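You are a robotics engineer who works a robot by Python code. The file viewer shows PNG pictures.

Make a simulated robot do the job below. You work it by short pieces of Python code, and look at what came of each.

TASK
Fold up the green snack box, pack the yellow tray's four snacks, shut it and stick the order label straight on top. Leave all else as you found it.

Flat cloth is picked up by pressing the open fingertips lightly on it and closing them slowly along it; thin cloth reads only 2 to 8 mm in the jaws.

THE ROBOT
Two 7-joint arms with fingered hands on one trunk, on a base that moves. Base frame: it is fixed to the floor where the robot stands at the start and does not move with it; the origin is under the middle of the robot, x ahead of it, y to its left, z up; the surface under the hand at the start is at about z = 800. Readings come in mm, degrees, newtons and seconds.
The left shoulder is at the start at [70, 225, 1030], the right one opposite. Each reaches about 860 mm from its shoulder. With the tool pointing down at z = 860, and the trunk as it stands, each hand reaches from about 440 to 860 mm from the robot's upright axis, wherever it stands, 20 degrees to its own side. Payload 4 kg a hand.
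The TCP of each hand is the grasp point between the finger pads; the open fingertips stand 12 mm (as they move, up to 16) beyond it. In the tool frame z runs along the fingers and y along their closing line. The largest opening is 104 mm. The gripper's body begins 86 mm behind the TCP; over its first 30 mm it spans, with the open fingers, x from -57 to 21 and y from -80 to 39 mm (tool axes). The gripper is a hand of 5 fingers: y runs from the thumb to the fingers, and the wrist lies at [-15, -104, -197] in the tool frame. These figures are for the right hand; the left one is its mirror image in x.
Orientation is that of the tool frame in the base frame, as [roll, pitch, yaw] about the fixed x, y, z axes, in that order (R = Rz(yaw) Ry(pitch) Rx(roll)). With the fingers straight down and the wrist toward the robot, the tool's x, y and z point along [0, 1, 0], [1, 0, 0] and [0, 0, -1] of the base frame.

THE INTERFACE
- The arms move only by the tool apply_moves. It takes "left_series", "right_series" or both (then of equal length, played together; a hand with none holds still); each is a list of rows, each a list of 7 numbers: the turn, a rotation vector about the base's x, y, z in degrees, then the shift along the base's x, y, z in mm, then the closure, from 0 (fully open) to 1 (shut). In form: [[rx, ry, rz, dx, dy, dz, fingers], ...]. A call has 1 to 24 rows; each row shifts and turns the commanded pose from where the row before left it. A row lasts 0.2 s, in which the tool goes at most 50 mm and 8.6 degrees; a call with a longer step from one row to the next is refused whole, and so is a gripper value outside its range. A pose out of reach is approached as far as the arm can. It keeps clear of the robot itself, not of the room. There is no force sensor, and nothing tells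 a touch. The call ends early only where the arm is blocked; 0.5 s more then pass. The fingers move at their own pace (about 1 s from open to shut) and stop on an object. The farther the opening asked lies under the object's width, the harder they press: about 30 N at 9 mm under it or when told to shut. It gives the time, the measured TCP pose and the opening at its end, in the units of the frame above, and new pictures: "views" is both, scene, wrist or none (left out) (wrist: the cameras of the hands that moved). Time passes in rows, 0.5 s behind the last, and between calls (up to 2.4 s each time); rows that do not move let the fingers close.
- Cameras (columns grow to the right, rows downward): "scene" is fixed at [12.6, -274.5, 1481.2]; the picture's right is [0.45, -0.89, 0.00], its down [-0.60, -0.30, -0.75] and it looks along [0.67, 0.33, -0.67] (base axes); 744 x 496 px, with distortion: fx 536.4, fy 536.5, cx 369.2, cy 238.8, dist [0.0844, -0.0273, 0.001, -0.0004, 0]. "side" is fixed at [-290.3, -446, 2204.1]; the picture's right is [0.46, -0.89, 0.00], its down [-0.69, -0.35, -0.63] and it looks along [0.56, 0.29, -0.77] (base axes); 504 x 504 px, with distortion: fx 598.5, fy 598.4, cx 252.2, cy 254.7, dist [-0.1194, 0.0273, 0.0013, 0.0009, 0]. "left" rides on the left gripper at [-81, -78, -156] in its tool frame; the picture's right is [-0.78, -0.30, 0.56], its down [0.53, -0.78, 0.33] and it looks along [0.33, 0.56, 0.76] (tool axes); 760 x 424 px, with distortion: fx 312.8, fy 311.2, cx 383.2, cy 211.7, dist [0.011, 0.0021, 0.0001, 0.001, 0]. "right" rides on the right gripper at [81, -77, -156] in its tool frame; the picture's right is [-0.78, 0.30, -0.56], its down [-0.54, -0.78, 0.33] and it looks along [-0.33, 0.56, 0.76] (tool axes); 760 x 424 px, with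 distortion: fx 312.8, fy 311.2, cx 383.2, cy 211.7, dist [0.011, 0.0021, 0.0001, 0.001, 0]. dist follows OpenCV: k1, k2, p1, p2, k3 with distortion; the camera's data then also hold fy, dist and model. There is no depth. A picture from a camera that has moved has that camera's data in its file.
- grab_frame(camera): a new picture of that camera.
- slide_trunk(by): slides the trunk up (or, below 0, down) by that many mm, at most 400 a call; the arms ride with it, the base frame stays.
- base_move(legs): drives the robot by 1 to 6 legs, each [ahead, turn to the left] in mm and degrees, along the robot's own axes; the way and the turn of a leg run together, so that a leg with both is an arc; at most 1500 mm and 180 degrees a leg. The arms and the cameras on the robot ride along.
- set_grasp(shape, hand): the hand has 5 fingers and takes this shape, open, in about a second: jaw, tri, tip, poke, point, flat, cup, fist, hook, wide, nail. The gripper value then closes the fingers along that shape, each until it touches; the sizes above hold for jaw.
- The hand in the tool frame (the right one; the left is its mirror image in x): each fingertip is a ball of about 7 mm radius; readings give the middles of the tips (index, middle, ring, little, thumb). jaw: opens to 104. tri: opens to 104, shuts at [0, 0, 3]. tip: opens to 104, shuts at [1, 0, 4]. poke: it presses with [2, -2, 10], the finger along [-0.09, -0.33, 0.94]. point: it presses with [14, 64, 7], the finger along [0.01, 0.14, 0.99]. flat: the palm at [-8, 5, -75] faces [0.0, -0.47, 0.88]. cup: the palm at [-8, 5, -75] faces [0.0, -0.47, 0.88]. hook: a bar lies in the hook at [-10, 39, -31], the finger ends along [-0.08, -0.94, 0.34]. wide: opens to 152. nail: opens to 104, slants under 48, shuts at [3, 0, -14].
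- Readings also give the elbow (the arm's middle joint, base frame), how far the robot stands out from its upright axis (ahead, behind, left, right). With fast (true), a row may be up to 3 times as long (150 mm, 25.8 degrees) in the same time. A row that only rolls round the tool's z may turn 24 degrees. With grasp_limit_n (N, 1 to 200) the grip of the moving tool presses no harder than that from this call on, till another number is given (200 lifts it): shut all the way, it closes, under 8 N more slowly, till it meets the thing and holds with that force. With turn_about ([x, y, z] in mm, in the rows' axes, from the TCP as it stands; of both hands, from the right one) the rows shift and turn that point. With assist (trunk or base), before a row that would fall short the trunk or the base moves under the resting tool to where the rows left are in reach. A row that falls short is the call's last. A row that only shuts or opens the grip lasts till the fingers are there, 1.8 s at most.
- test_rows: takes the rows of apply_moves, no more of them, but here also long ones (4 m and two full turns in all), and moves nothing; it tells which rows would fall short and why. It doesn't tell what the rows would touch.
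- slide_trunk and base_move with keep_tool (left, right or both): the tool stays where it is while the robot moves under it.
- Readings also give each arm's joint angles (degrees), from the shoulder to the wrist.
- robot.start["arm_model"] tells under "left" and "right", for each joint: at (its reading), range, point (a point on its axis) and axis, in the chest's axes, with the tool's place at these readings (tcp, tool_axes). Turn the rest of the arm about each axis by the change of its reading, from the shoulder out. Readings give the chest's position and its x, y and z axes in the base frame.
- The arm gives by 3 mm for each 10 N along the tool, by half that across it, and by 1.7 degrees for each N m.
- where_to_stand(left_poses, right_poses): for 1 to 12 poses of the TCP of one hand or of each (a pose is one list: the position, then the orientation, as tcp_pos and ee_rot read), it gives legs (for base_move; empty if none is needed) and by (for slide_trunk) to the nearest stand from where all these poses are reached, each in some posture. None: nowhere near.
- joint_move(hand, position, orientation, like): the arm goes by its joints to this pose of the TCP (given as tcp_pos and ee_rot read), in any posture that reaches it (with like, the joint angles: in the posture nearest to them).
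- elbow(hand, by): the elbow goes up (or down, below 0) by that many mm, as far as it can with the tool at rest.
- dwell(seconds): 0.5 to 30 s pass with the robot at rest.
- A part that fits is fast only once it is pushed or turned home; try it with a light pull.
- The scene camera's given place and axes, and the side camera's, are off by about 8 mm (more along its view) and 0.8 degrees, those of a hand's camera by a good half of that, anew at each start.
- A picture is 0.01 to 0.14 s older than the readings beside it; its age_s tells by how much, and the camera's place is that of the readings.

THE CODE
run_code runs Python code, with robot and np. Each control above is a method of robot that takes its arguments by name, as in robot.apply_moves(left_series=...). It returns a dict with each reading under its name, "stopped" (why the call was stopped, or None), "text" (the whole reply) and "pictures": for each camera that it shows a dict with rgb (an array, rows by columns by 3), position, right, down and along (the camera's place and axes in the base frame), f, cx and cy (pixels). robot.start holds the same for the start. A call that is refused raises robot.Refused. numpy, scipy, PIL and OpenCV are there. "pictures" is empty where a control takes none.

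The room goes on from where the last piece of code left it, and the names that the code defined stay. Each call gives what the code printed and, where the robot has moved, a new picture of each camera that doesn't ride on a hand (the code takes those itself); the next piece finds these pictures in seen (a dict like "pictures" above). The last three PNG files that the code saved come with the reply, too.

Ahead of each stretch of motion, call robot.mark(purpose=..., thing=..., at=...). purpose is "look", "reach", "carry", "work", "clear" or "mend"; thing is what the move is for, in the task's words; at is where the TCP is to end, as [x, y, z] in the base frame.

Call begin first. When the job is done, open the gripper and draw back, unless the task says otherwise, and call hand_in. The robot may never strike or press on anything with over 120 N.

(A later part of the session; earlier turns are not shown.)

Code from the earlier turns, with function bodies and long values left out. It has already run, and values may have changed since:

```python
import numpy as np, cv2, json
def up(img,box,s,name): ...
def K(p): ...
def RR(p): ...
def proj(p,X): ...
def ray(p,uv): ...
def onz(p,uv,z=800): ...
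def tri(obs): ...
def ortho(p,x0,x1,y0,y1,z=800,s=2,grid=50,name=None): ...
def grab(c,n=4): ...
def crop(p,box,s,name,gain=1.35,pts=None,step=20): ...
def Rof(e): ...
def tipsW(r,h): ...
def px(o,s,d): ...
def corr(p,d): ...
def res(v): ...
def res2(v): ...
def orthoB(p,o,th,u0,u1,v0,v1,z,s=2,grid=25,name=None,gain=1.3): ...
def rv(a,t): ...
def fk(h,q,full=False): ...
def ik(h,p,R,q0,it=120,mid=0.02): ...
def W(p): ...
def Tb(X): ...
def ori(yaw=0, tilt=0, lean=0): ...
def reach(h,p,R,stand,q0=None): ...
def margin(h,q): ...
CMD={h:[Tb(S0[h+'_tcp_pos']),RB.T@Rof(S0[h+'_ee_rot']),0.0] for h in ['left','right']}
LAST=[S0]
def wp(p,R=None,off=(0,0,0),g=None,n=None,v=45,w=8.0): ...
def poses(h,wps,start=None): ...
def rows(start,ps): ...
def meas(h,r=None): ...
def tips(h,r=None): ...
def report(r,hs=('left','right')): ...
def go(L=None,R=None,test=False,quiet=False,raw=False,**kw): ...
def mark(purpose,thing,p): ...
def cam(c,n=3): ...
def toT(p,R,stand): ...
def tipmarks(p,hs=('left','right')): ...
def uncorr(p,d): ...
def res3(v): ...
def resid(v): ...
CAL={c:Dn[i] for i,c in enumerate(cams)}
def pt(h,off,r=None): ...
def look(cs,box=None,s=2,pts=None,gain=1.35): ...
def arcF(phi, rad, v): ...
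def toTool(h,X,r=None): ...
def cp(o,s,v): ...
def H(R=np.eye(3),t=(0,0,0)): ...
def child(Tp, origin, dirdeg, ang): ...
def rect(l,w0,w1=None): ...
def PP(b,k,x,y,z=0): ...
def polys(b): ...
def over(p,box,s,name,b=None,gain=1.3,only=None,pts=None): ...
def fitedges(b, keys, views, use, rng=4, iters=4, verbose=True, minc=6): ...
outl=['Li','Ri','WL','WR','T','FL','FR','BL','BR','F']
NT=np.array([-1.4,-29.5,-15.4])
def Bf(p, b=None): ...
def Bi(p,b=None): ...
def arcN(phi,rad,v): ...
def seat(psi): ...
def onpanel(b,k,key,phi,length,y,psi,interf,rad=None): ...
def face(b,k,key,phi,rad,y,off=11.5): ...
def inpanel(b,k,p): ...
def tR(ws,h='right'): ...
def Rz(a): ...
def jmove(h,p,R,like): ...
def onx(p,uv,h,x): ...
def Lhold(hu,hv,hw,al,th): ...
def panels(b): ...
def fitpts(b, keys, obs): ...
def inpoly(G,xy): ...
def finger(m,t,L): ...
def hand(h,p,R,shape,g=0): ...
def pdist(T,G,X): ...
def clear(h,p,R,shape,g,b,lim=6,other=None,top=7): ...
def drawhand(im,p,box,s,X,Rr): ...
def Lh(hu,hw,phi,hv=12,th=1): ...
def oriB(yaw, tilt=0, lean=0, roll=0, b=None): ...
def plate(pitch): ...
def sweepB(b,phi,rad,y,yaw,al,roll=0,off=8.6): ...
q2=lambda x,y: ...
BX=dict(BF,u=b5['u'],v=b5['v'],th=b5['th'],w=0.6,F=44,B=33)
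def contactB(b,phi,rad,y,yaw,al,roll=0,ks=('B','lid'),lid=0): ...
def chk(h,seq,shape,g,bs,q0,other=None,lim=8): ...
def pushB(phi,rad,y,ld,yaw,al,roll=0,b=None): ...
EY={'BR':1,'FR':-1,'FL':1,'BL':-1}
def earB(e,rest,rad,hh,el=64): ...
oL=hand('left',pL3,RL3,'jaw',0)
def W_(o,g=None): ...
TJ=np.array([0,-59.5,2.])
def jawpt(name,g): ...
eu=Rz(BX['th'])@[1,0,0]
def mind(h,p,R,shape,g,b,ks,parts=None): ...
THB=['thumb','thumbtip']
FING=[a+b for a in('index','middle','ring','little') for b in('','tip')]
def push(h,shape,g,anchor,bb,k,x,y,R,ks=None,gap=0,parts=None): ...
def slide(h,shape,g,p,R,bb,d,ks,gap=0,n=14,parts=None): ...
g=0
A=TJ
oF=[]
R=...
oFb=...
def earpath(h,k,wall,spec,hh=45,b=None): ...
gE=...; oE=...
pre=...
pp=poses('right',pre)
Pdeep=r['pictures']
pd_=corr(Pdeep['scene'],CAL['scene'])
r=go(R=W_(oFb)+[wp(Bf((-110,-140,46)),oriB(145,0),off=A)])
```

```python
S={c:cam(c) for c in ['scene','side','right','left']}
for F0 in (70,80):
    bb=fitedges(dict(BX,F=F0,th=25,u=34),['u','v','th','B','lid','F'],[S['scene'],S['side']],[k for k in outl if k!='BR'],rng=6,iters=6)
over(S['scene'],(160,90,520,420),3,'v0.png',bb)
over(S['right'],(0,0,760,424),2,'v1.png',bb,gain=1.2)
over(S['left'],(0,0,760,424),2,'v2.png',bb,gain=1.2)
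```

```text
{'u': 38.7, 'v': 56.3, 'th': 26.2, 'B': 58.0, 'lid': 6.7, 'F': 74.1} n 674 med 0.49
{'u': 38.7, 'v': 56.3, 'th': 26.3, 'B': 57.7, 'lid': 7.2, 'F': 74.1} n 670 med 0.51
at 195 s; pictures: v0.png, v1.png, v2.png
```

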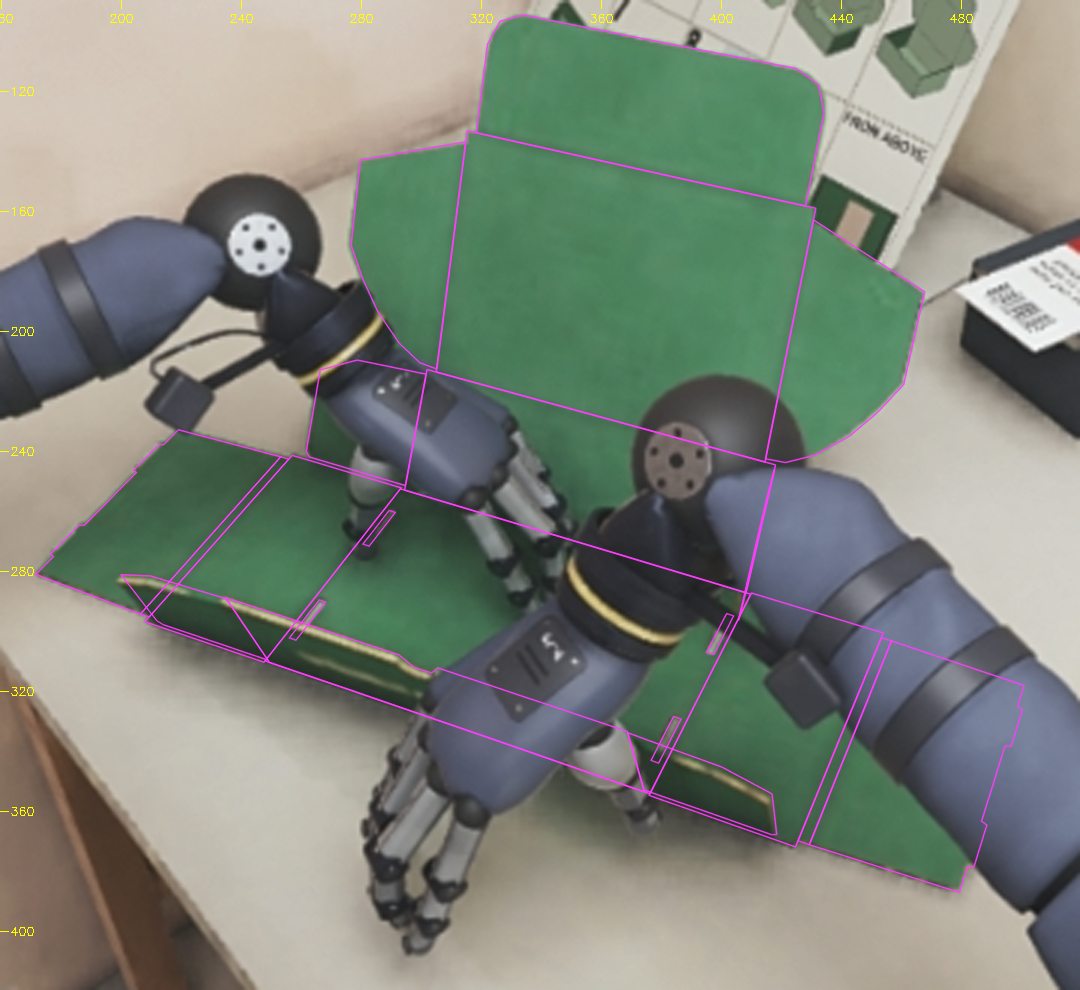

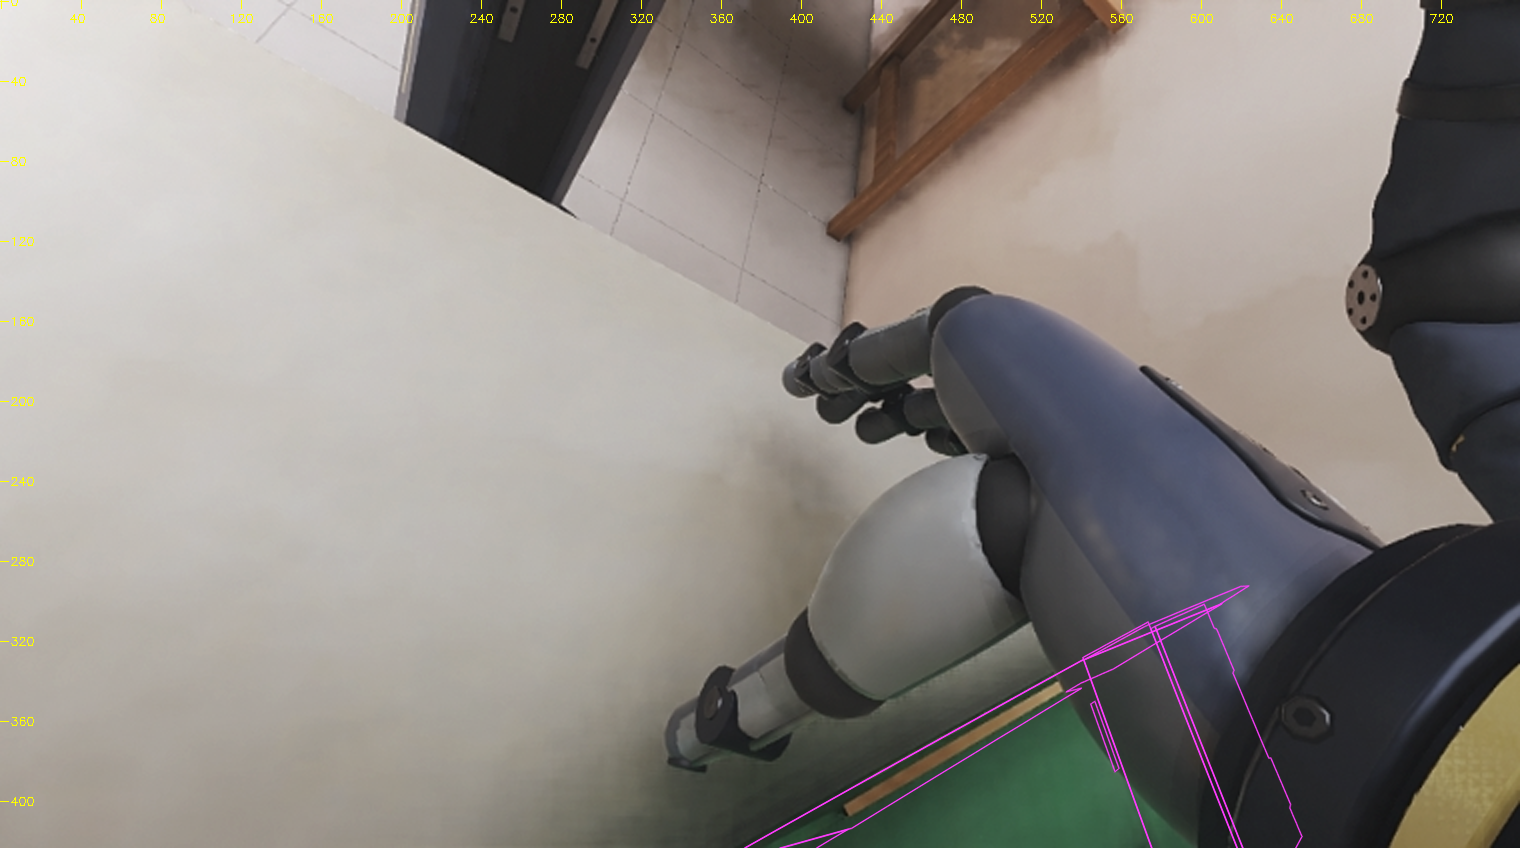

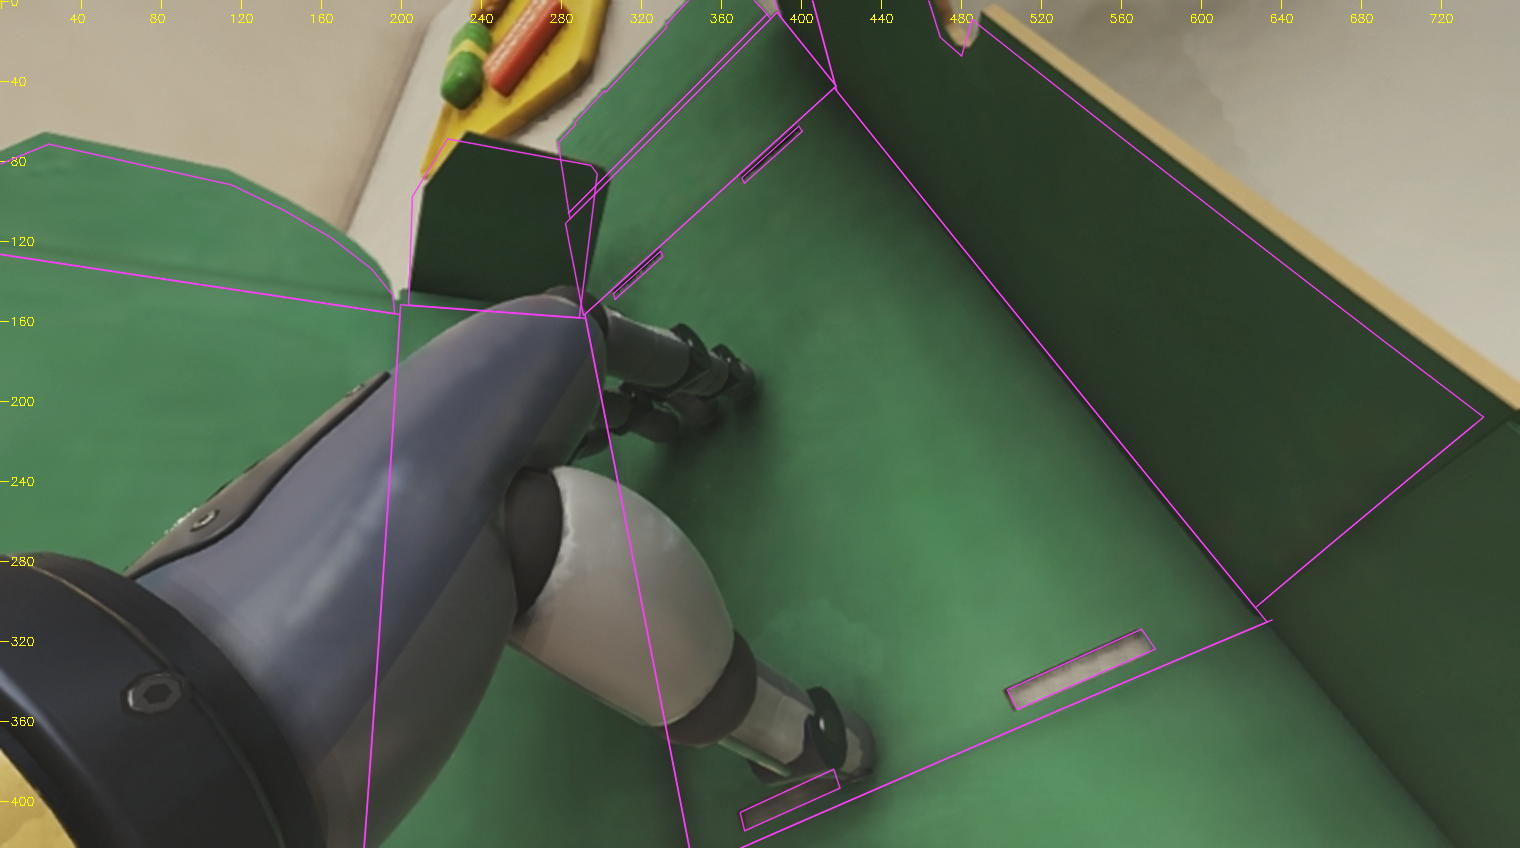

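```python
BX.update(u=38.7,v=56.3,th=26.3,B=63,lid=1.5,F=74,BR=78,w=1.2)
eu=Rz(BX['th'])@[1,0,0]; ev=Rz(BX['th'])@[0,1,0]
oL=hand('left',*meas('left'),'jaw',0)
oE,gE=earpath('right','FR','F',[(0,74,146,-1,56,0),(22,79,149,-2,58,0),(45,82,152,-3,59,0),(68,80,155,-5,60,0),(90,78,157,-6,60,0),(110,84,157,-7,60,True),(128,85,156,-7,60,True),(143,86,154,-7,60,True),(157,86,152,-7,60,True)])
oEb,gEb=earpath('right','FR','F',[(140,86,152,-7,60,True),(120,86,152,-7,60,True),(100,86,150,-7,60,True),(80,80,146,-6,60,0.1),(62,76,140,-4,62,0)])
print(np.round(gE,2),np.round(gEb,2))
chk('right',[a for a,_ in oE+oEb],'jaw',gE+gEb,[b for _,b in oE+oEb],LAST[0]['right_joint angles'],oL,lim=8)
def WG(o,gs,n=None): return [wp(p,R,g=g,v=48,w=8.4,n=n) for ((p,R),_),g in zip(o,gs)]
tR(WG(oE+oEb,gE+gEb))
```

```text
[0.   0.   0.   0.   0.   0.24 0.32 0.4  0.5 ] [0.34 0.16 0.   0.1  0.  ]
[-153. -137.   42.] q [56, 31, -64, 101, 99, -98, -82] 0.0 0.0 thumb/FR:0 thumbtip/FR:1
[-127. -142.   48.] q [58, 28, -64, 95, 99, -101, -87] 0.0 0.0 thumbtip/FR:0 thumb/FR:0
[-103. -137.   50.] q [61, 25, -65, 89, 98, -103, -92] 0.0 0.0 thumbtip/FR:0 thumb/FR:0
[ -88. -123.   52.] q [63, 21, -66, 85, 96, -104, -94] 0.0 0.0 thumbtip/FR:0 thumb/FR:0
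[ -82. -103.   54.] q [64, 18, -67, 83, 95, -105, -95] 0.0 0.0 thumb/FR:0 thumbtip/FR:1
[-65. -85.  49.] q [66, 14, -68, 77, 93, -104, -97] 0.0 0.0 little/F:0 littletip/F:0 thumbtip/FR:0 thumb/FR:0
[-68. -67.  48.] q [66, 11, -69, 76, 93, -103, -95] 0.0 0.0 littletip/F:0 thumbtip/FR:0 little/F:1 thumb/FR:1 ringtip/F:7
[-72. -55.  47.] q [65, 10, -69, 76, 92, -102, -92] 0.0 0.0 littletip/F:0 thumbtip/FR:0 little/F:3 thumb/FR:3 ringtip/F:7
[-78. -47.  47.] q [65, 10, -69, 78, 92, -100, -89] 0.0 0.0 littletip/F:0 thumbtip/FR:0 little/F:4 thumb/FR:5 ringtip/F:7
[-72. -55.  47.] q [65, 11, -68, 77, 92, -101, -91] 0.1 0.0 littletip/F:0 thumbtip/FR:0 thumb/FR:1 little/F:2 ringtip/F:8
[-68. -70.  47.] q [65, 13, -68, 77, 93, -101, -92] 0.0 0.0 little/F:0 thumb/FR:0 littletip/F:1 thumbtip/FR:1
[-70. -88.  46.] q [64, 16, -67, 80, 93, -101, -91] 0.0 0.0 little/F:-1 thumb/FR:0 thumbtip/FR:1 littletip/F:2
[ -74. -107.   53.] q [63, 20, -66, 83, 94, -100, -88] 0.0 0.0 little/F:-5 littletip/F:-5 thumb/FR:0 thumbtip/FR:1 ring/F:4
[ -87. -117.   55.] q [61, 23, -64, 88, 96, -98, -82] 0.0 0.0 littletip/F:-3 thumb/FR:0 little/F:1 thumbtip/FR:1 ring/F:6
every row is in reach
at 197 s; pictures: scene, side
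```

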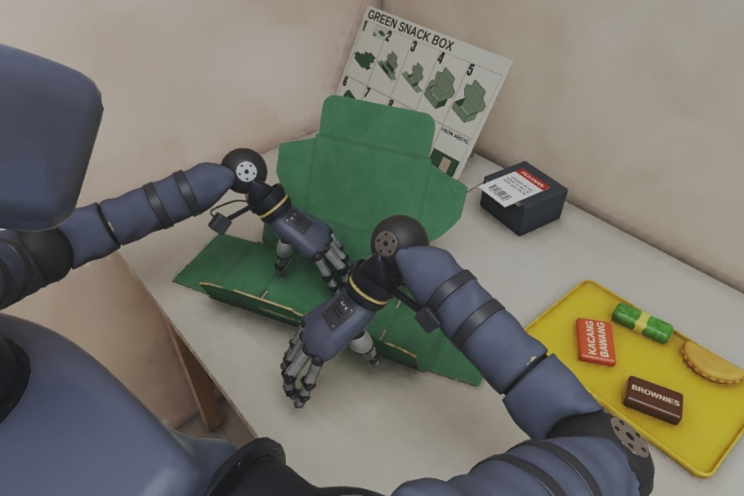

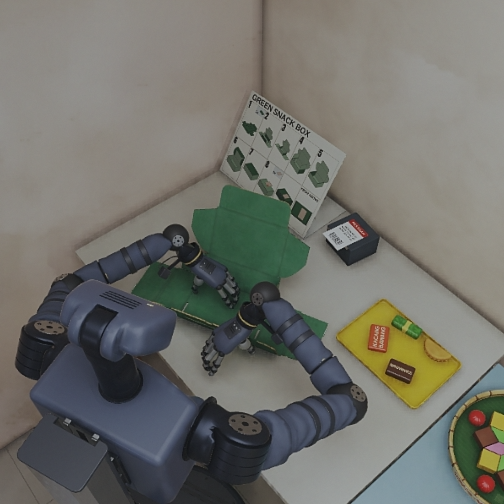

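```python
oEb,gEb=earpath('right','FR','F',[(140,86,152,-7,60,True),(120,86,152,-7,60,True),(100,85,152,-7,60,0),(80,80,152,-6,60,0),(64,78,150,-4,62,0)])
mark('work','front right ear of the green snack box',oE[-1][0][0])
r=go(R=WG(oE,gE),views='both'); Pdeep=r['pictures']
over(corr(Pdeep['scene'],CAL['scene']),(250,200,520,420),5,'v0.png',oE[-1][1],only=['F','FR'])
over(corr(Pdeep['right'],CAL['right']),(0,0,760,424),2,'v1.png',oE[-1][1],gain=1.2,only=['F','FR','base'])
pe=Bf((-40,-185,100))
mark('clear','front right ear of the green snack box',pe)
r=go(R=WG(oEb,gEb)+[wp(Bf((-45,-165,95)),oriB(143,-1),off=TJ,g=0),wp(Bf((-20,-245,100)),oriB(116,2),off=TJ)])
```

```text
t199.7 right tcp [ -9.4 -22.   47. ] err [ 1.4 -1.5 -0.4] rot [ 0.2 -0.1  0.5] w 28.1 q [68, 11, -74, 77, 96, -97, -90] elb [  26. -313.  234.] chest 1151.9
    tips [[-26.2, -26.5, 41.7], [-33.4, -10.3, 42.2], [-4.6, -23.3, 49.1]] tool [[4.9, 17.3, 3.2], [-11.1, 24.7, 1.8], [1.2, -5.0, -1.5]]
t202.8 right tcp [  83.1 -137.3  103.1] err [ 0.7 -1.4 -1. ] rot [ 0.1  0.1 -0.1] w 97.9 q [65, 37, -60, 85, 107, -91, -73] elb [  34. -460.  243.] chest 1151.0
    tips [[33.8, -107.0, 102.2], [42.3, -92.3, 101.1], [130.0, -173.0, 98.6]] tool [[6.3, 57.4, 3.0], [-10.5, 59.6, 4.2], [-0.5, -59.1, 2.3]]
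at 203 s; pictures: scene, side, v0.png, v1.png
```

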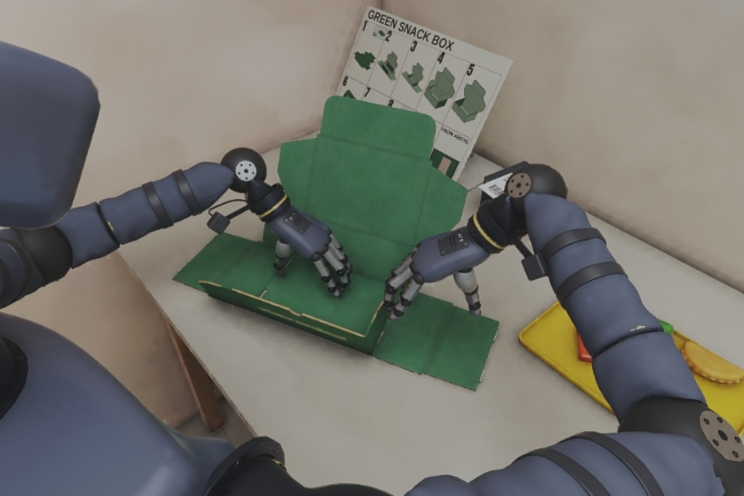

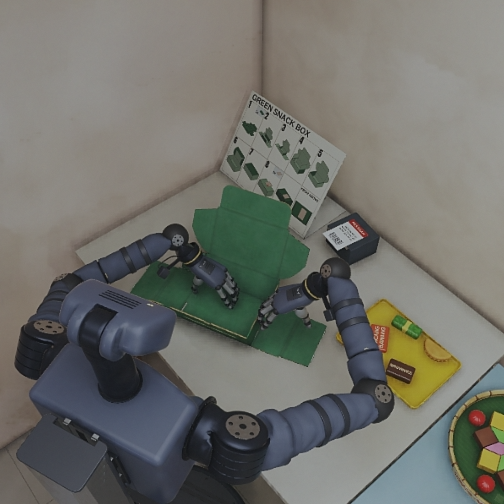

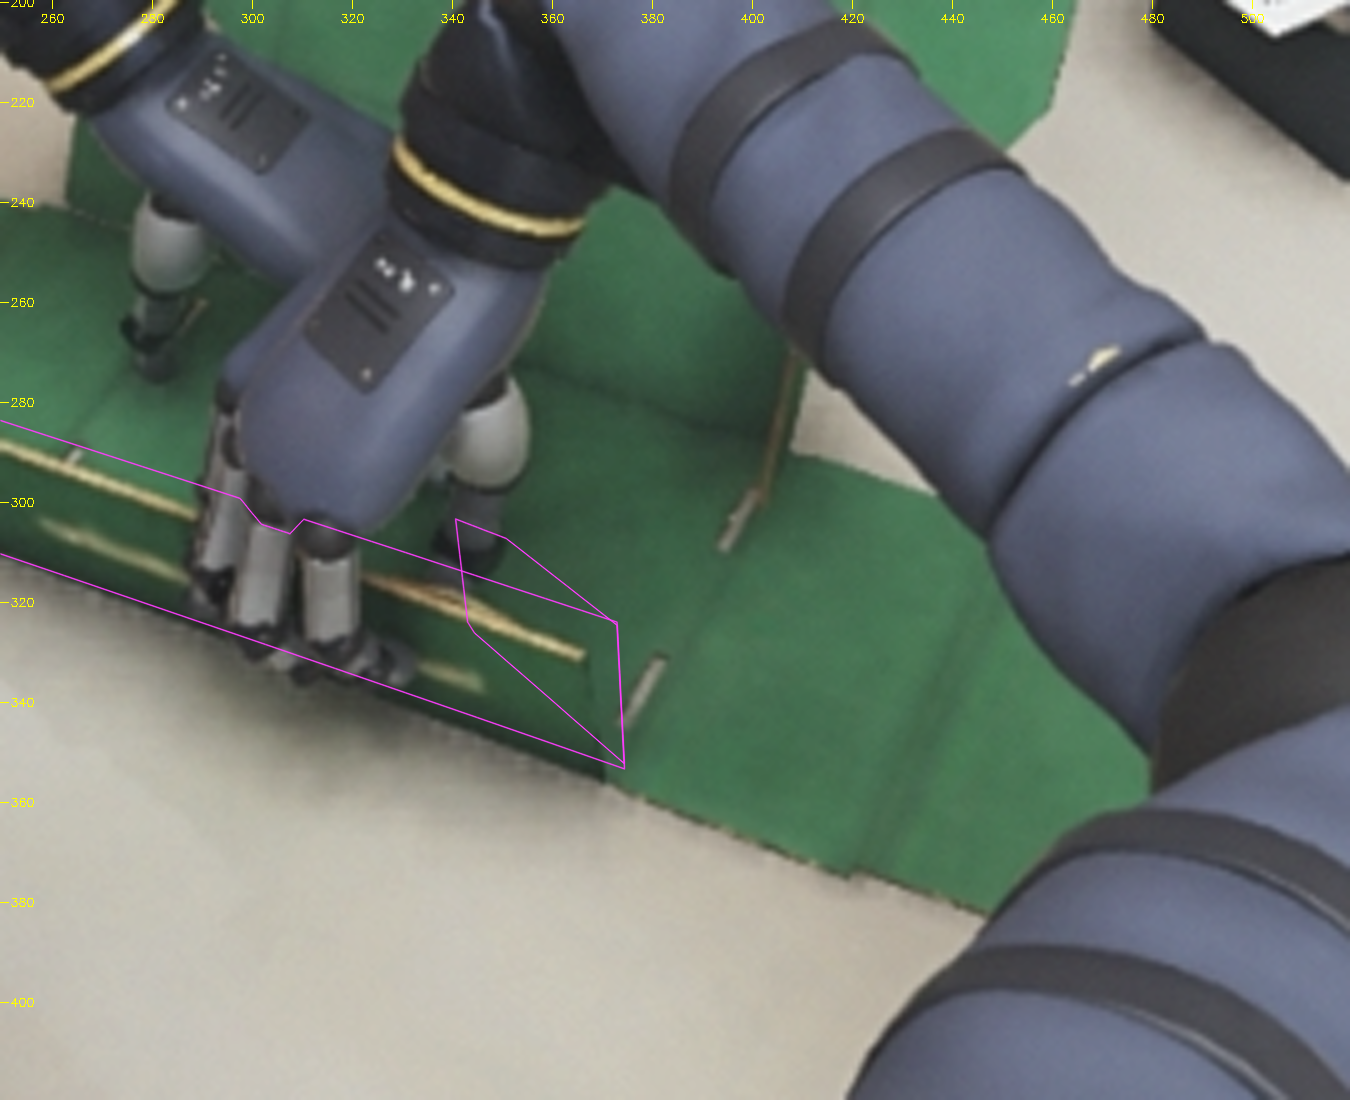

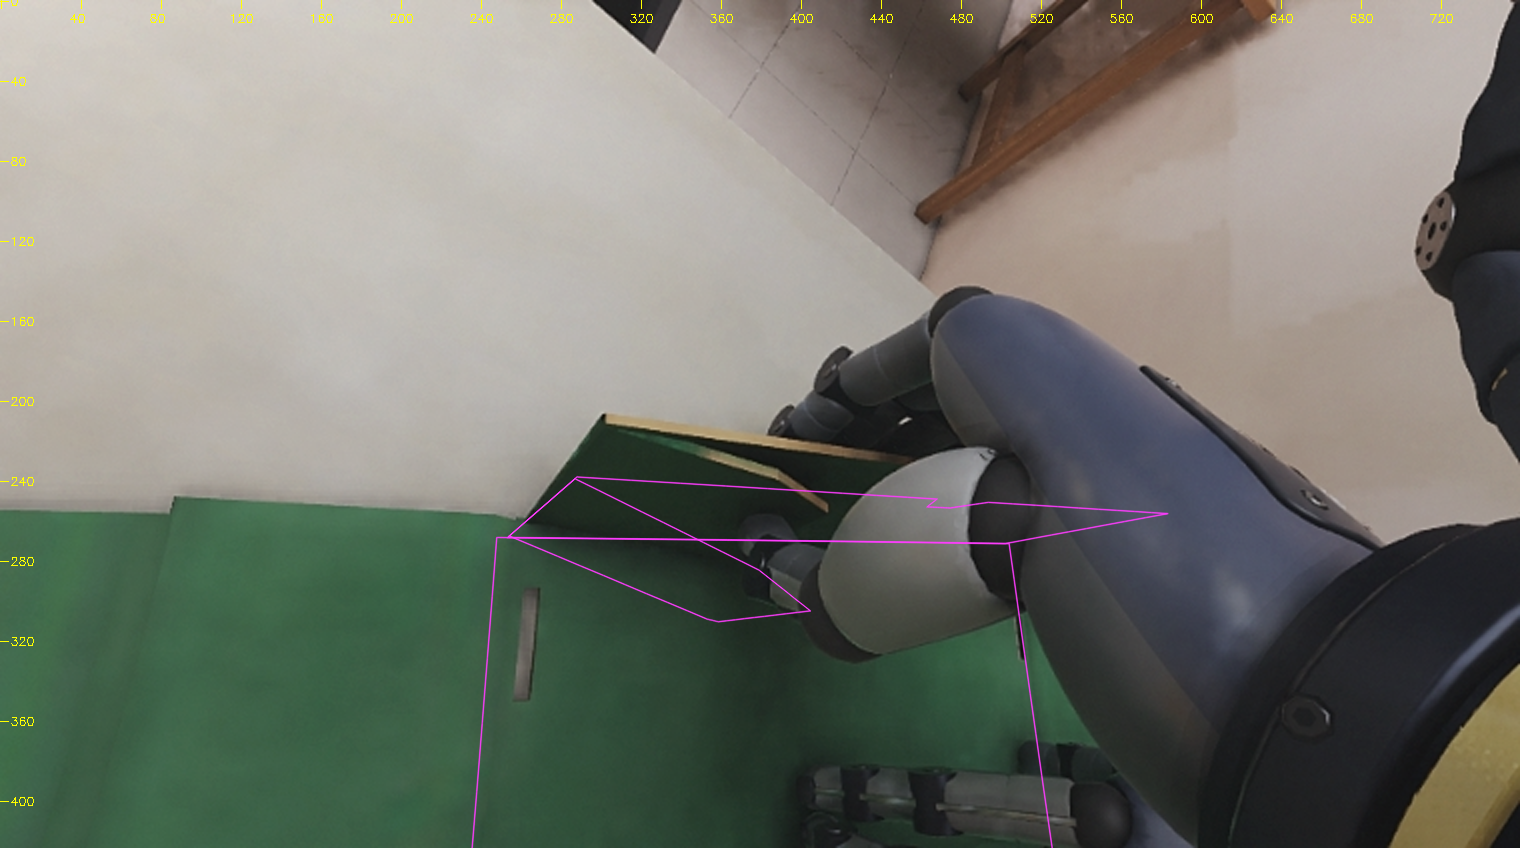

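```python
S={c:cam(c) for c in ['scene','side','right','left']}
bb=fitedges(dict(BX,F=78,th=24.5,u=35,v=59,FR=90),['u','v','th','B','lid','F'],[S['scene'],S['side']],[k for k in outl if k not in('BR','FR')],rng=6,iters=6)
over(S['scene'],(250,200,520,420),5,'v0.png',bb)
over(S['right'],(0,0,760,424),2,'v1.png',bb,gain=1.2)
over(S['left'],(0,0,760,424),2,'v2.png',bb,gain=1.2)
```

```text
{'u': 35.3, 'v': 57.6, 'th': 24.9, 'B': 57.4, 'lid': 6.9, 'F': 74.6} n 698 med 0.5
at 210 s; pictures: v0.png, v1.png, v2.png
```

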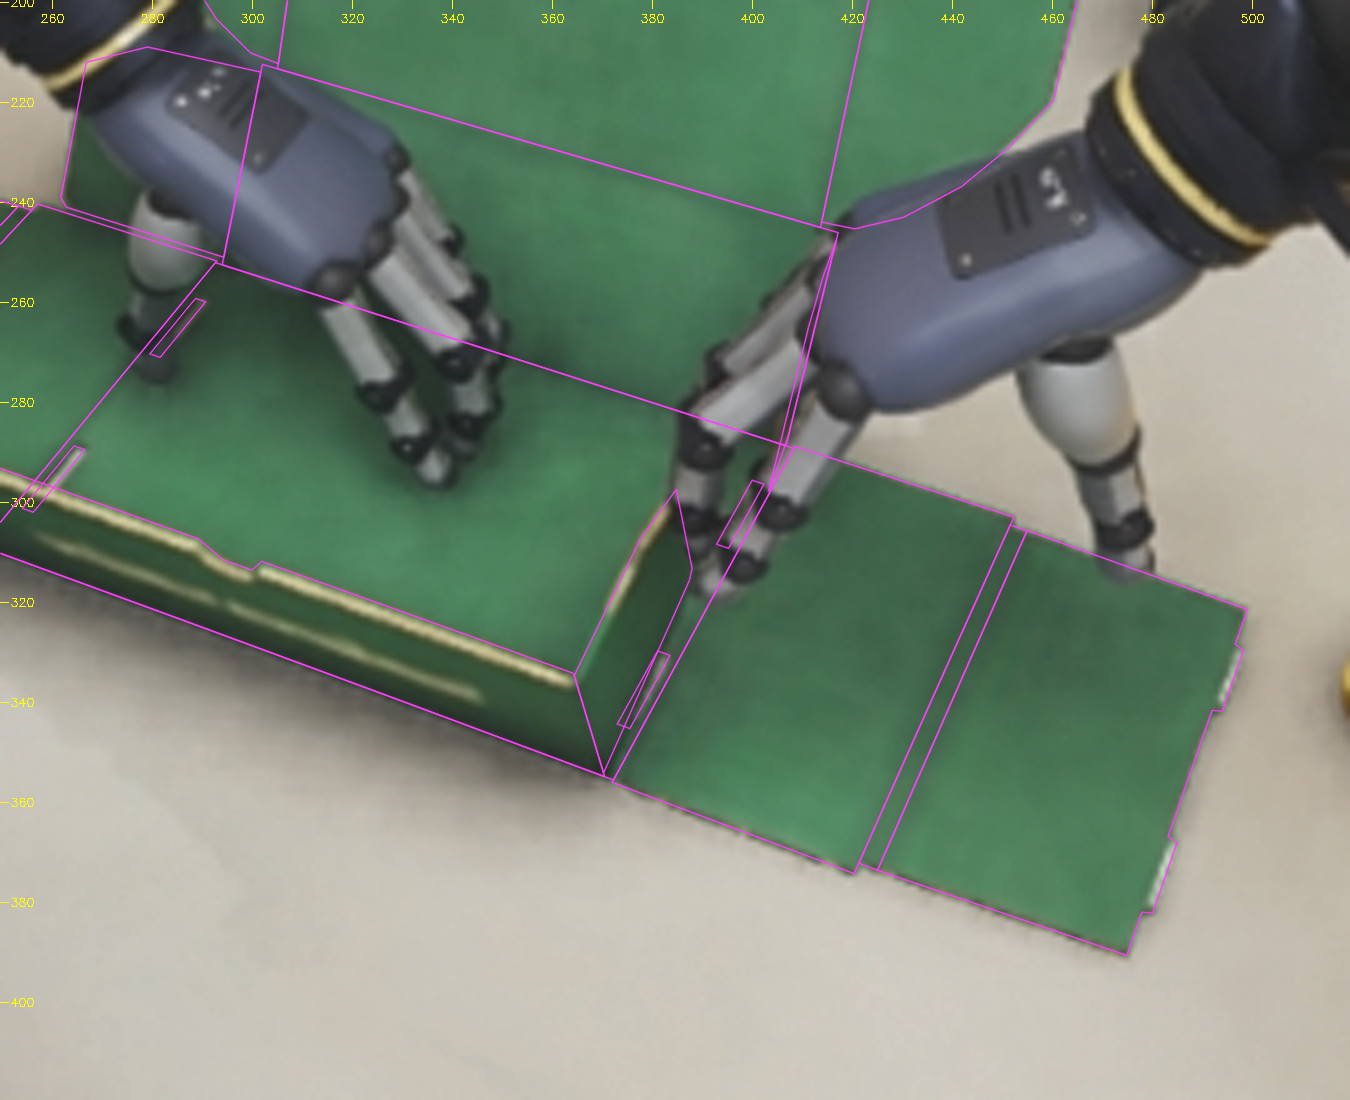

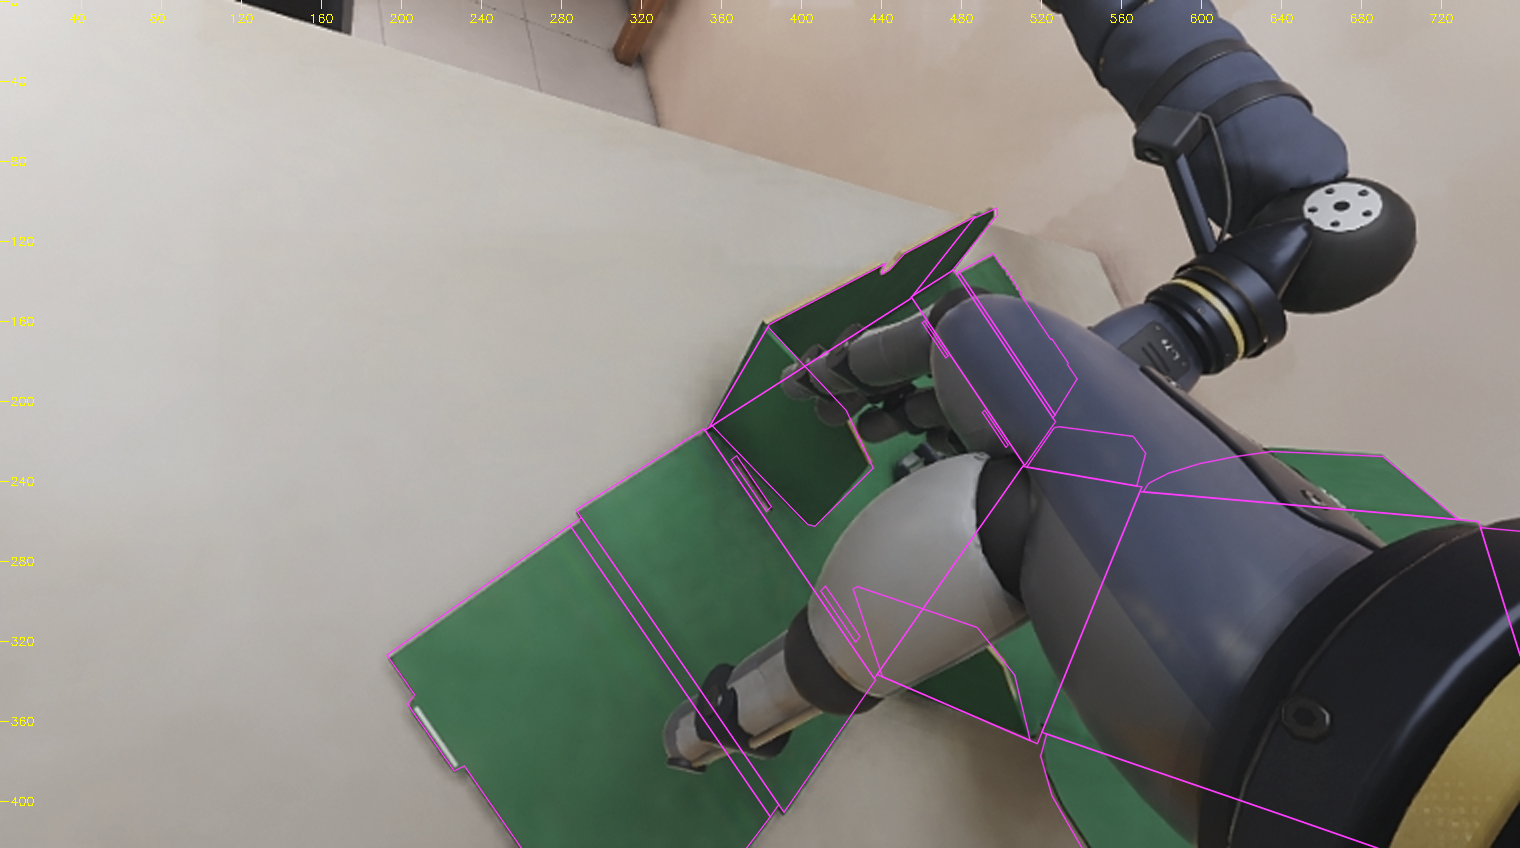

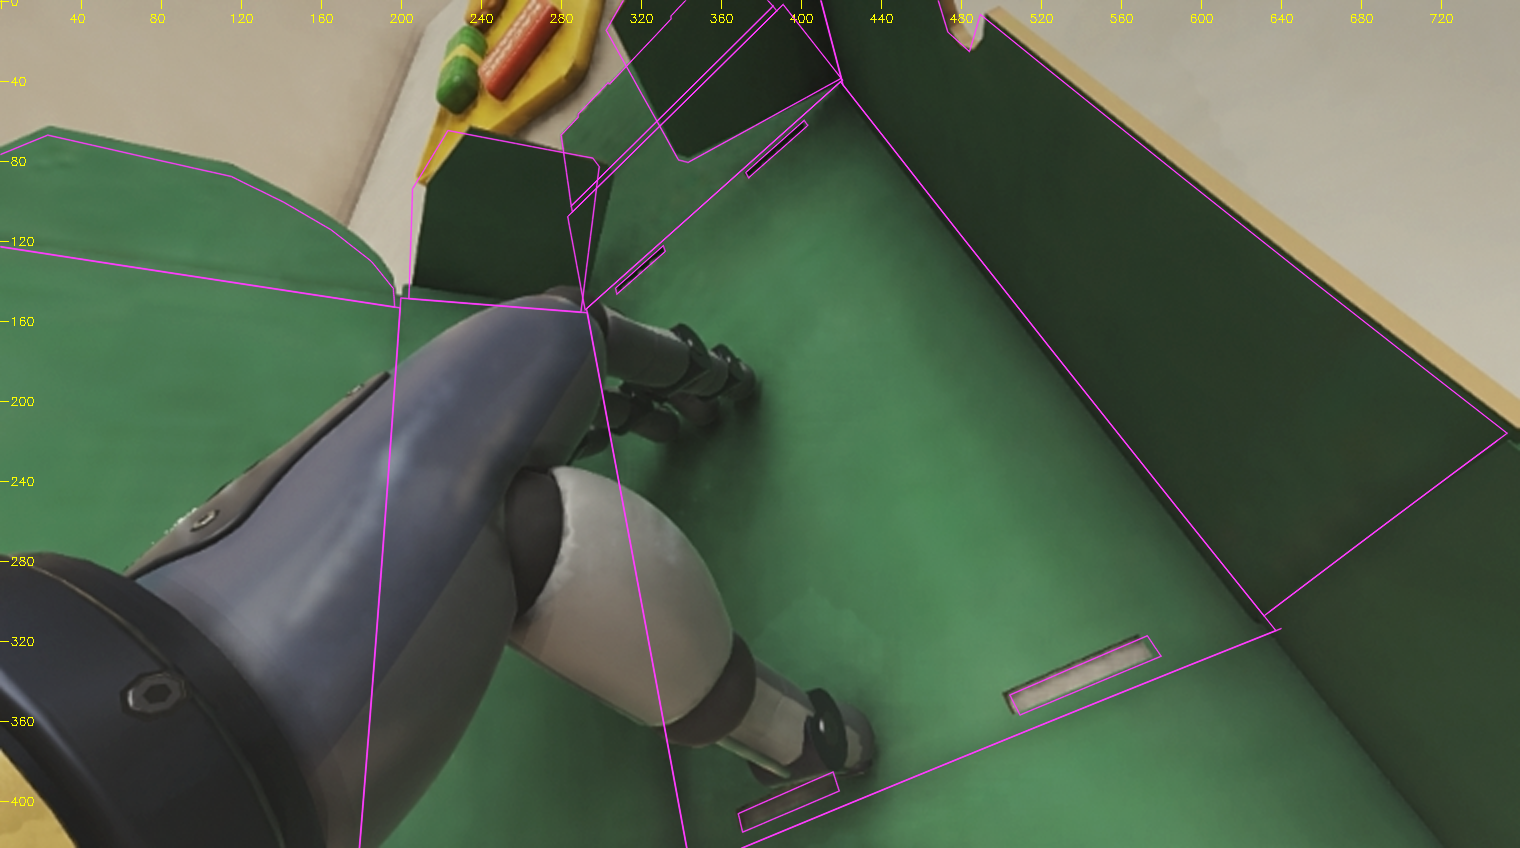

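```python
BX.update(u=35.3,v=57.6,th=24.9,B=63,lid=1.5,F=74.6,BR=78,FR=90,w=1.2)
eu=Rz(BX['th'])@[1,0,0]; ev=Rz(BX['th'])@[0,1,0]
Rn=oriB(90,4)
ws=[wp(Bf((-12,-294,45)),Rn,off=NT,g=0.57,n=4),wp(Bf((-12,-296,13)),off=NT,n=1)]
pp=poses('right',ws)
chk('right',[(p,R) for p,R,g in pp],'nail',[g for _,_,g in pp],[BX]*len(pp),LAST[0]['right_joint angles'],oL,lim=15)
mark('reach','right side flap of the green snack box',pp[-1][0])
robot.set_grasp(shape='nail',hand='right'); CMD['right'][2]=0
r=go(R=ws)
S={c:cam(c) for c in ['scene','right']}
over(S['right'],(0,0,760,424),2,'v1.png',BX,gain=1.2,only=['R','Rs','Ri'],pts=tips('right')[[0,4]])
print([Bi(t).round(1) for t in tips('right')[[0,4]]])
```

```text
[ -33. -212.   86.] q [62, 40, -60, 86, 106, -87, -71] 0.0 0.0 
[ -26. -229.   68.] q [60, 43, -59, 86, 105, -82, -69] 0.0 0.0 
[ -20. -246.   50.] q [57, 45, -58, 86, 104, -78, -68] 0.0 0.0 
[ -13. -263.   32.] q [54, 47, -58, 85, 103, -73, -66] 0.0 0.0 
[ -13. -265.   -0.] q [51, 46, -58, 83, 102, -71, -69] 0.0 0.0 thumbtip/table:5 indextip/Ri:6 thumb/table:8 indextip/table:9 thumbtip/Ri:12 index/Ri:13
t213.3 right tcp [ 136.1 -189.4   -1. ] err [ 1.2 -0.5 -0.7] rot [0.  0.1 0.3] w 44.0 q [52, 46, -59, 82, 103, -71, -70] elb [  -1. -522.  209.] chest 1148.8
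    tips [[123.3, -164.9, 15.3], [148.0, -192.8, 47.9], [148.7, -217.8, 11.8]] tool [[1.2, 28.7, -14.3], [-9.2, -4.6, -49.4], [0.7, -30.1, -15.0]]
[array([ -13.9, -238.9,   15.3]), array([ -13.1, -297.6,   11.8])]
at 216 s; pictures: scene, side, v1.png
```

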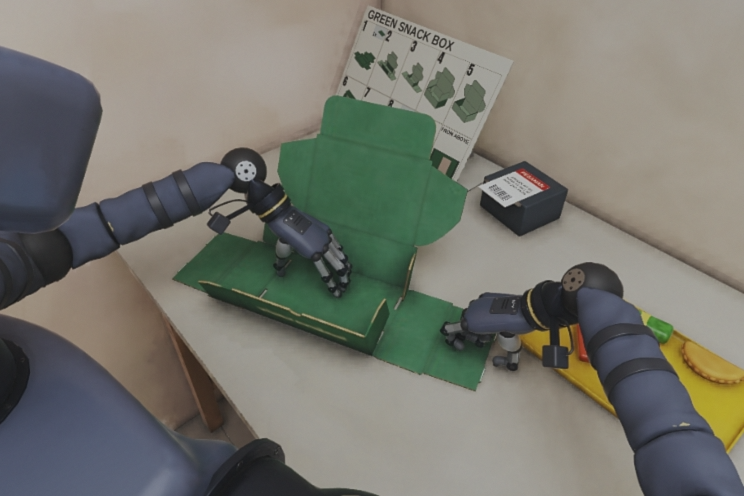

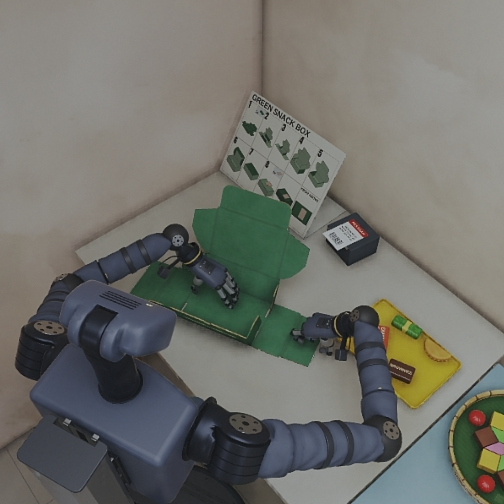

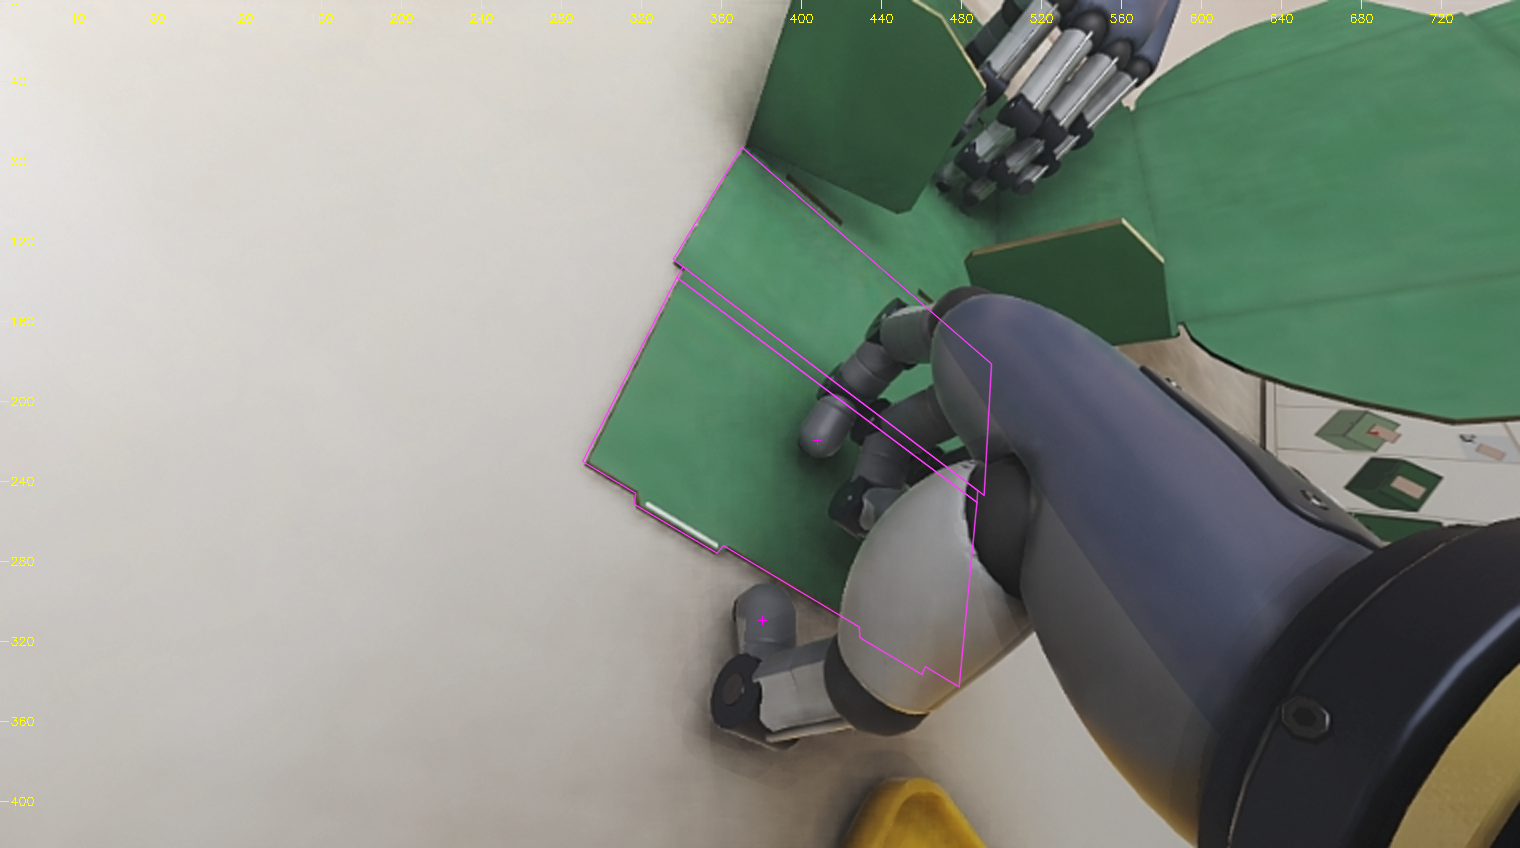

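```python
ws=[wp(Bf((-12,-293,7.2)),off=NT,n=1),wp(Bf((-12,-284.5,7.2)),off=NT,n=2),wp(Bf((-12,-284,12)),oriB(90,6),off=NT,n=1),wp(Bf((-12,-283,26)),oriB(90,10),off=NT,n=2)]
mark('work','right side flap of the green snack box',poses('right',ws)[-1][0])
r=go(R=ws)
S={c:cam(c) for c in ['scene','right','side']}
print([Bi(t).round(1) for t in tips('right')[[0,4]]])
over(S['right'],(260,60,520,400),4,'v1.png',BX,gain=1.2,only=['R','Rs','Ri'],pts=tips('right')[[0,4]])
over(S['scene'],(350,270,550,410),6,'v0.png',BX,only=['R','Rs','Ri'])
```

```text
t218.6 right tcp [ 128.9 -176.3   15.8] err [-0.  -0.3 -0.2] rot [ 0.3 -0.1  0.2] w 44.7 q [51, 46, -57, 82, 108, -70, -72] elb [  -4. -527.  208.] chest 1150.6
    tips [[116.8, -151.7, 34.5], [142.4, -184.1, 61.7], [141.4, -205.8, 25.8]] tool [[0.5, 30.3, -13.5], [-9.1, -4.5, -47.4], [1.2, -29.8, -15.5]]
[array([ -14.2, -224.1,   34.5]), array([ -14.7, -283.6,   25.8])]
at 223 s; pictures: scene, side, v1.png, v0.png
```

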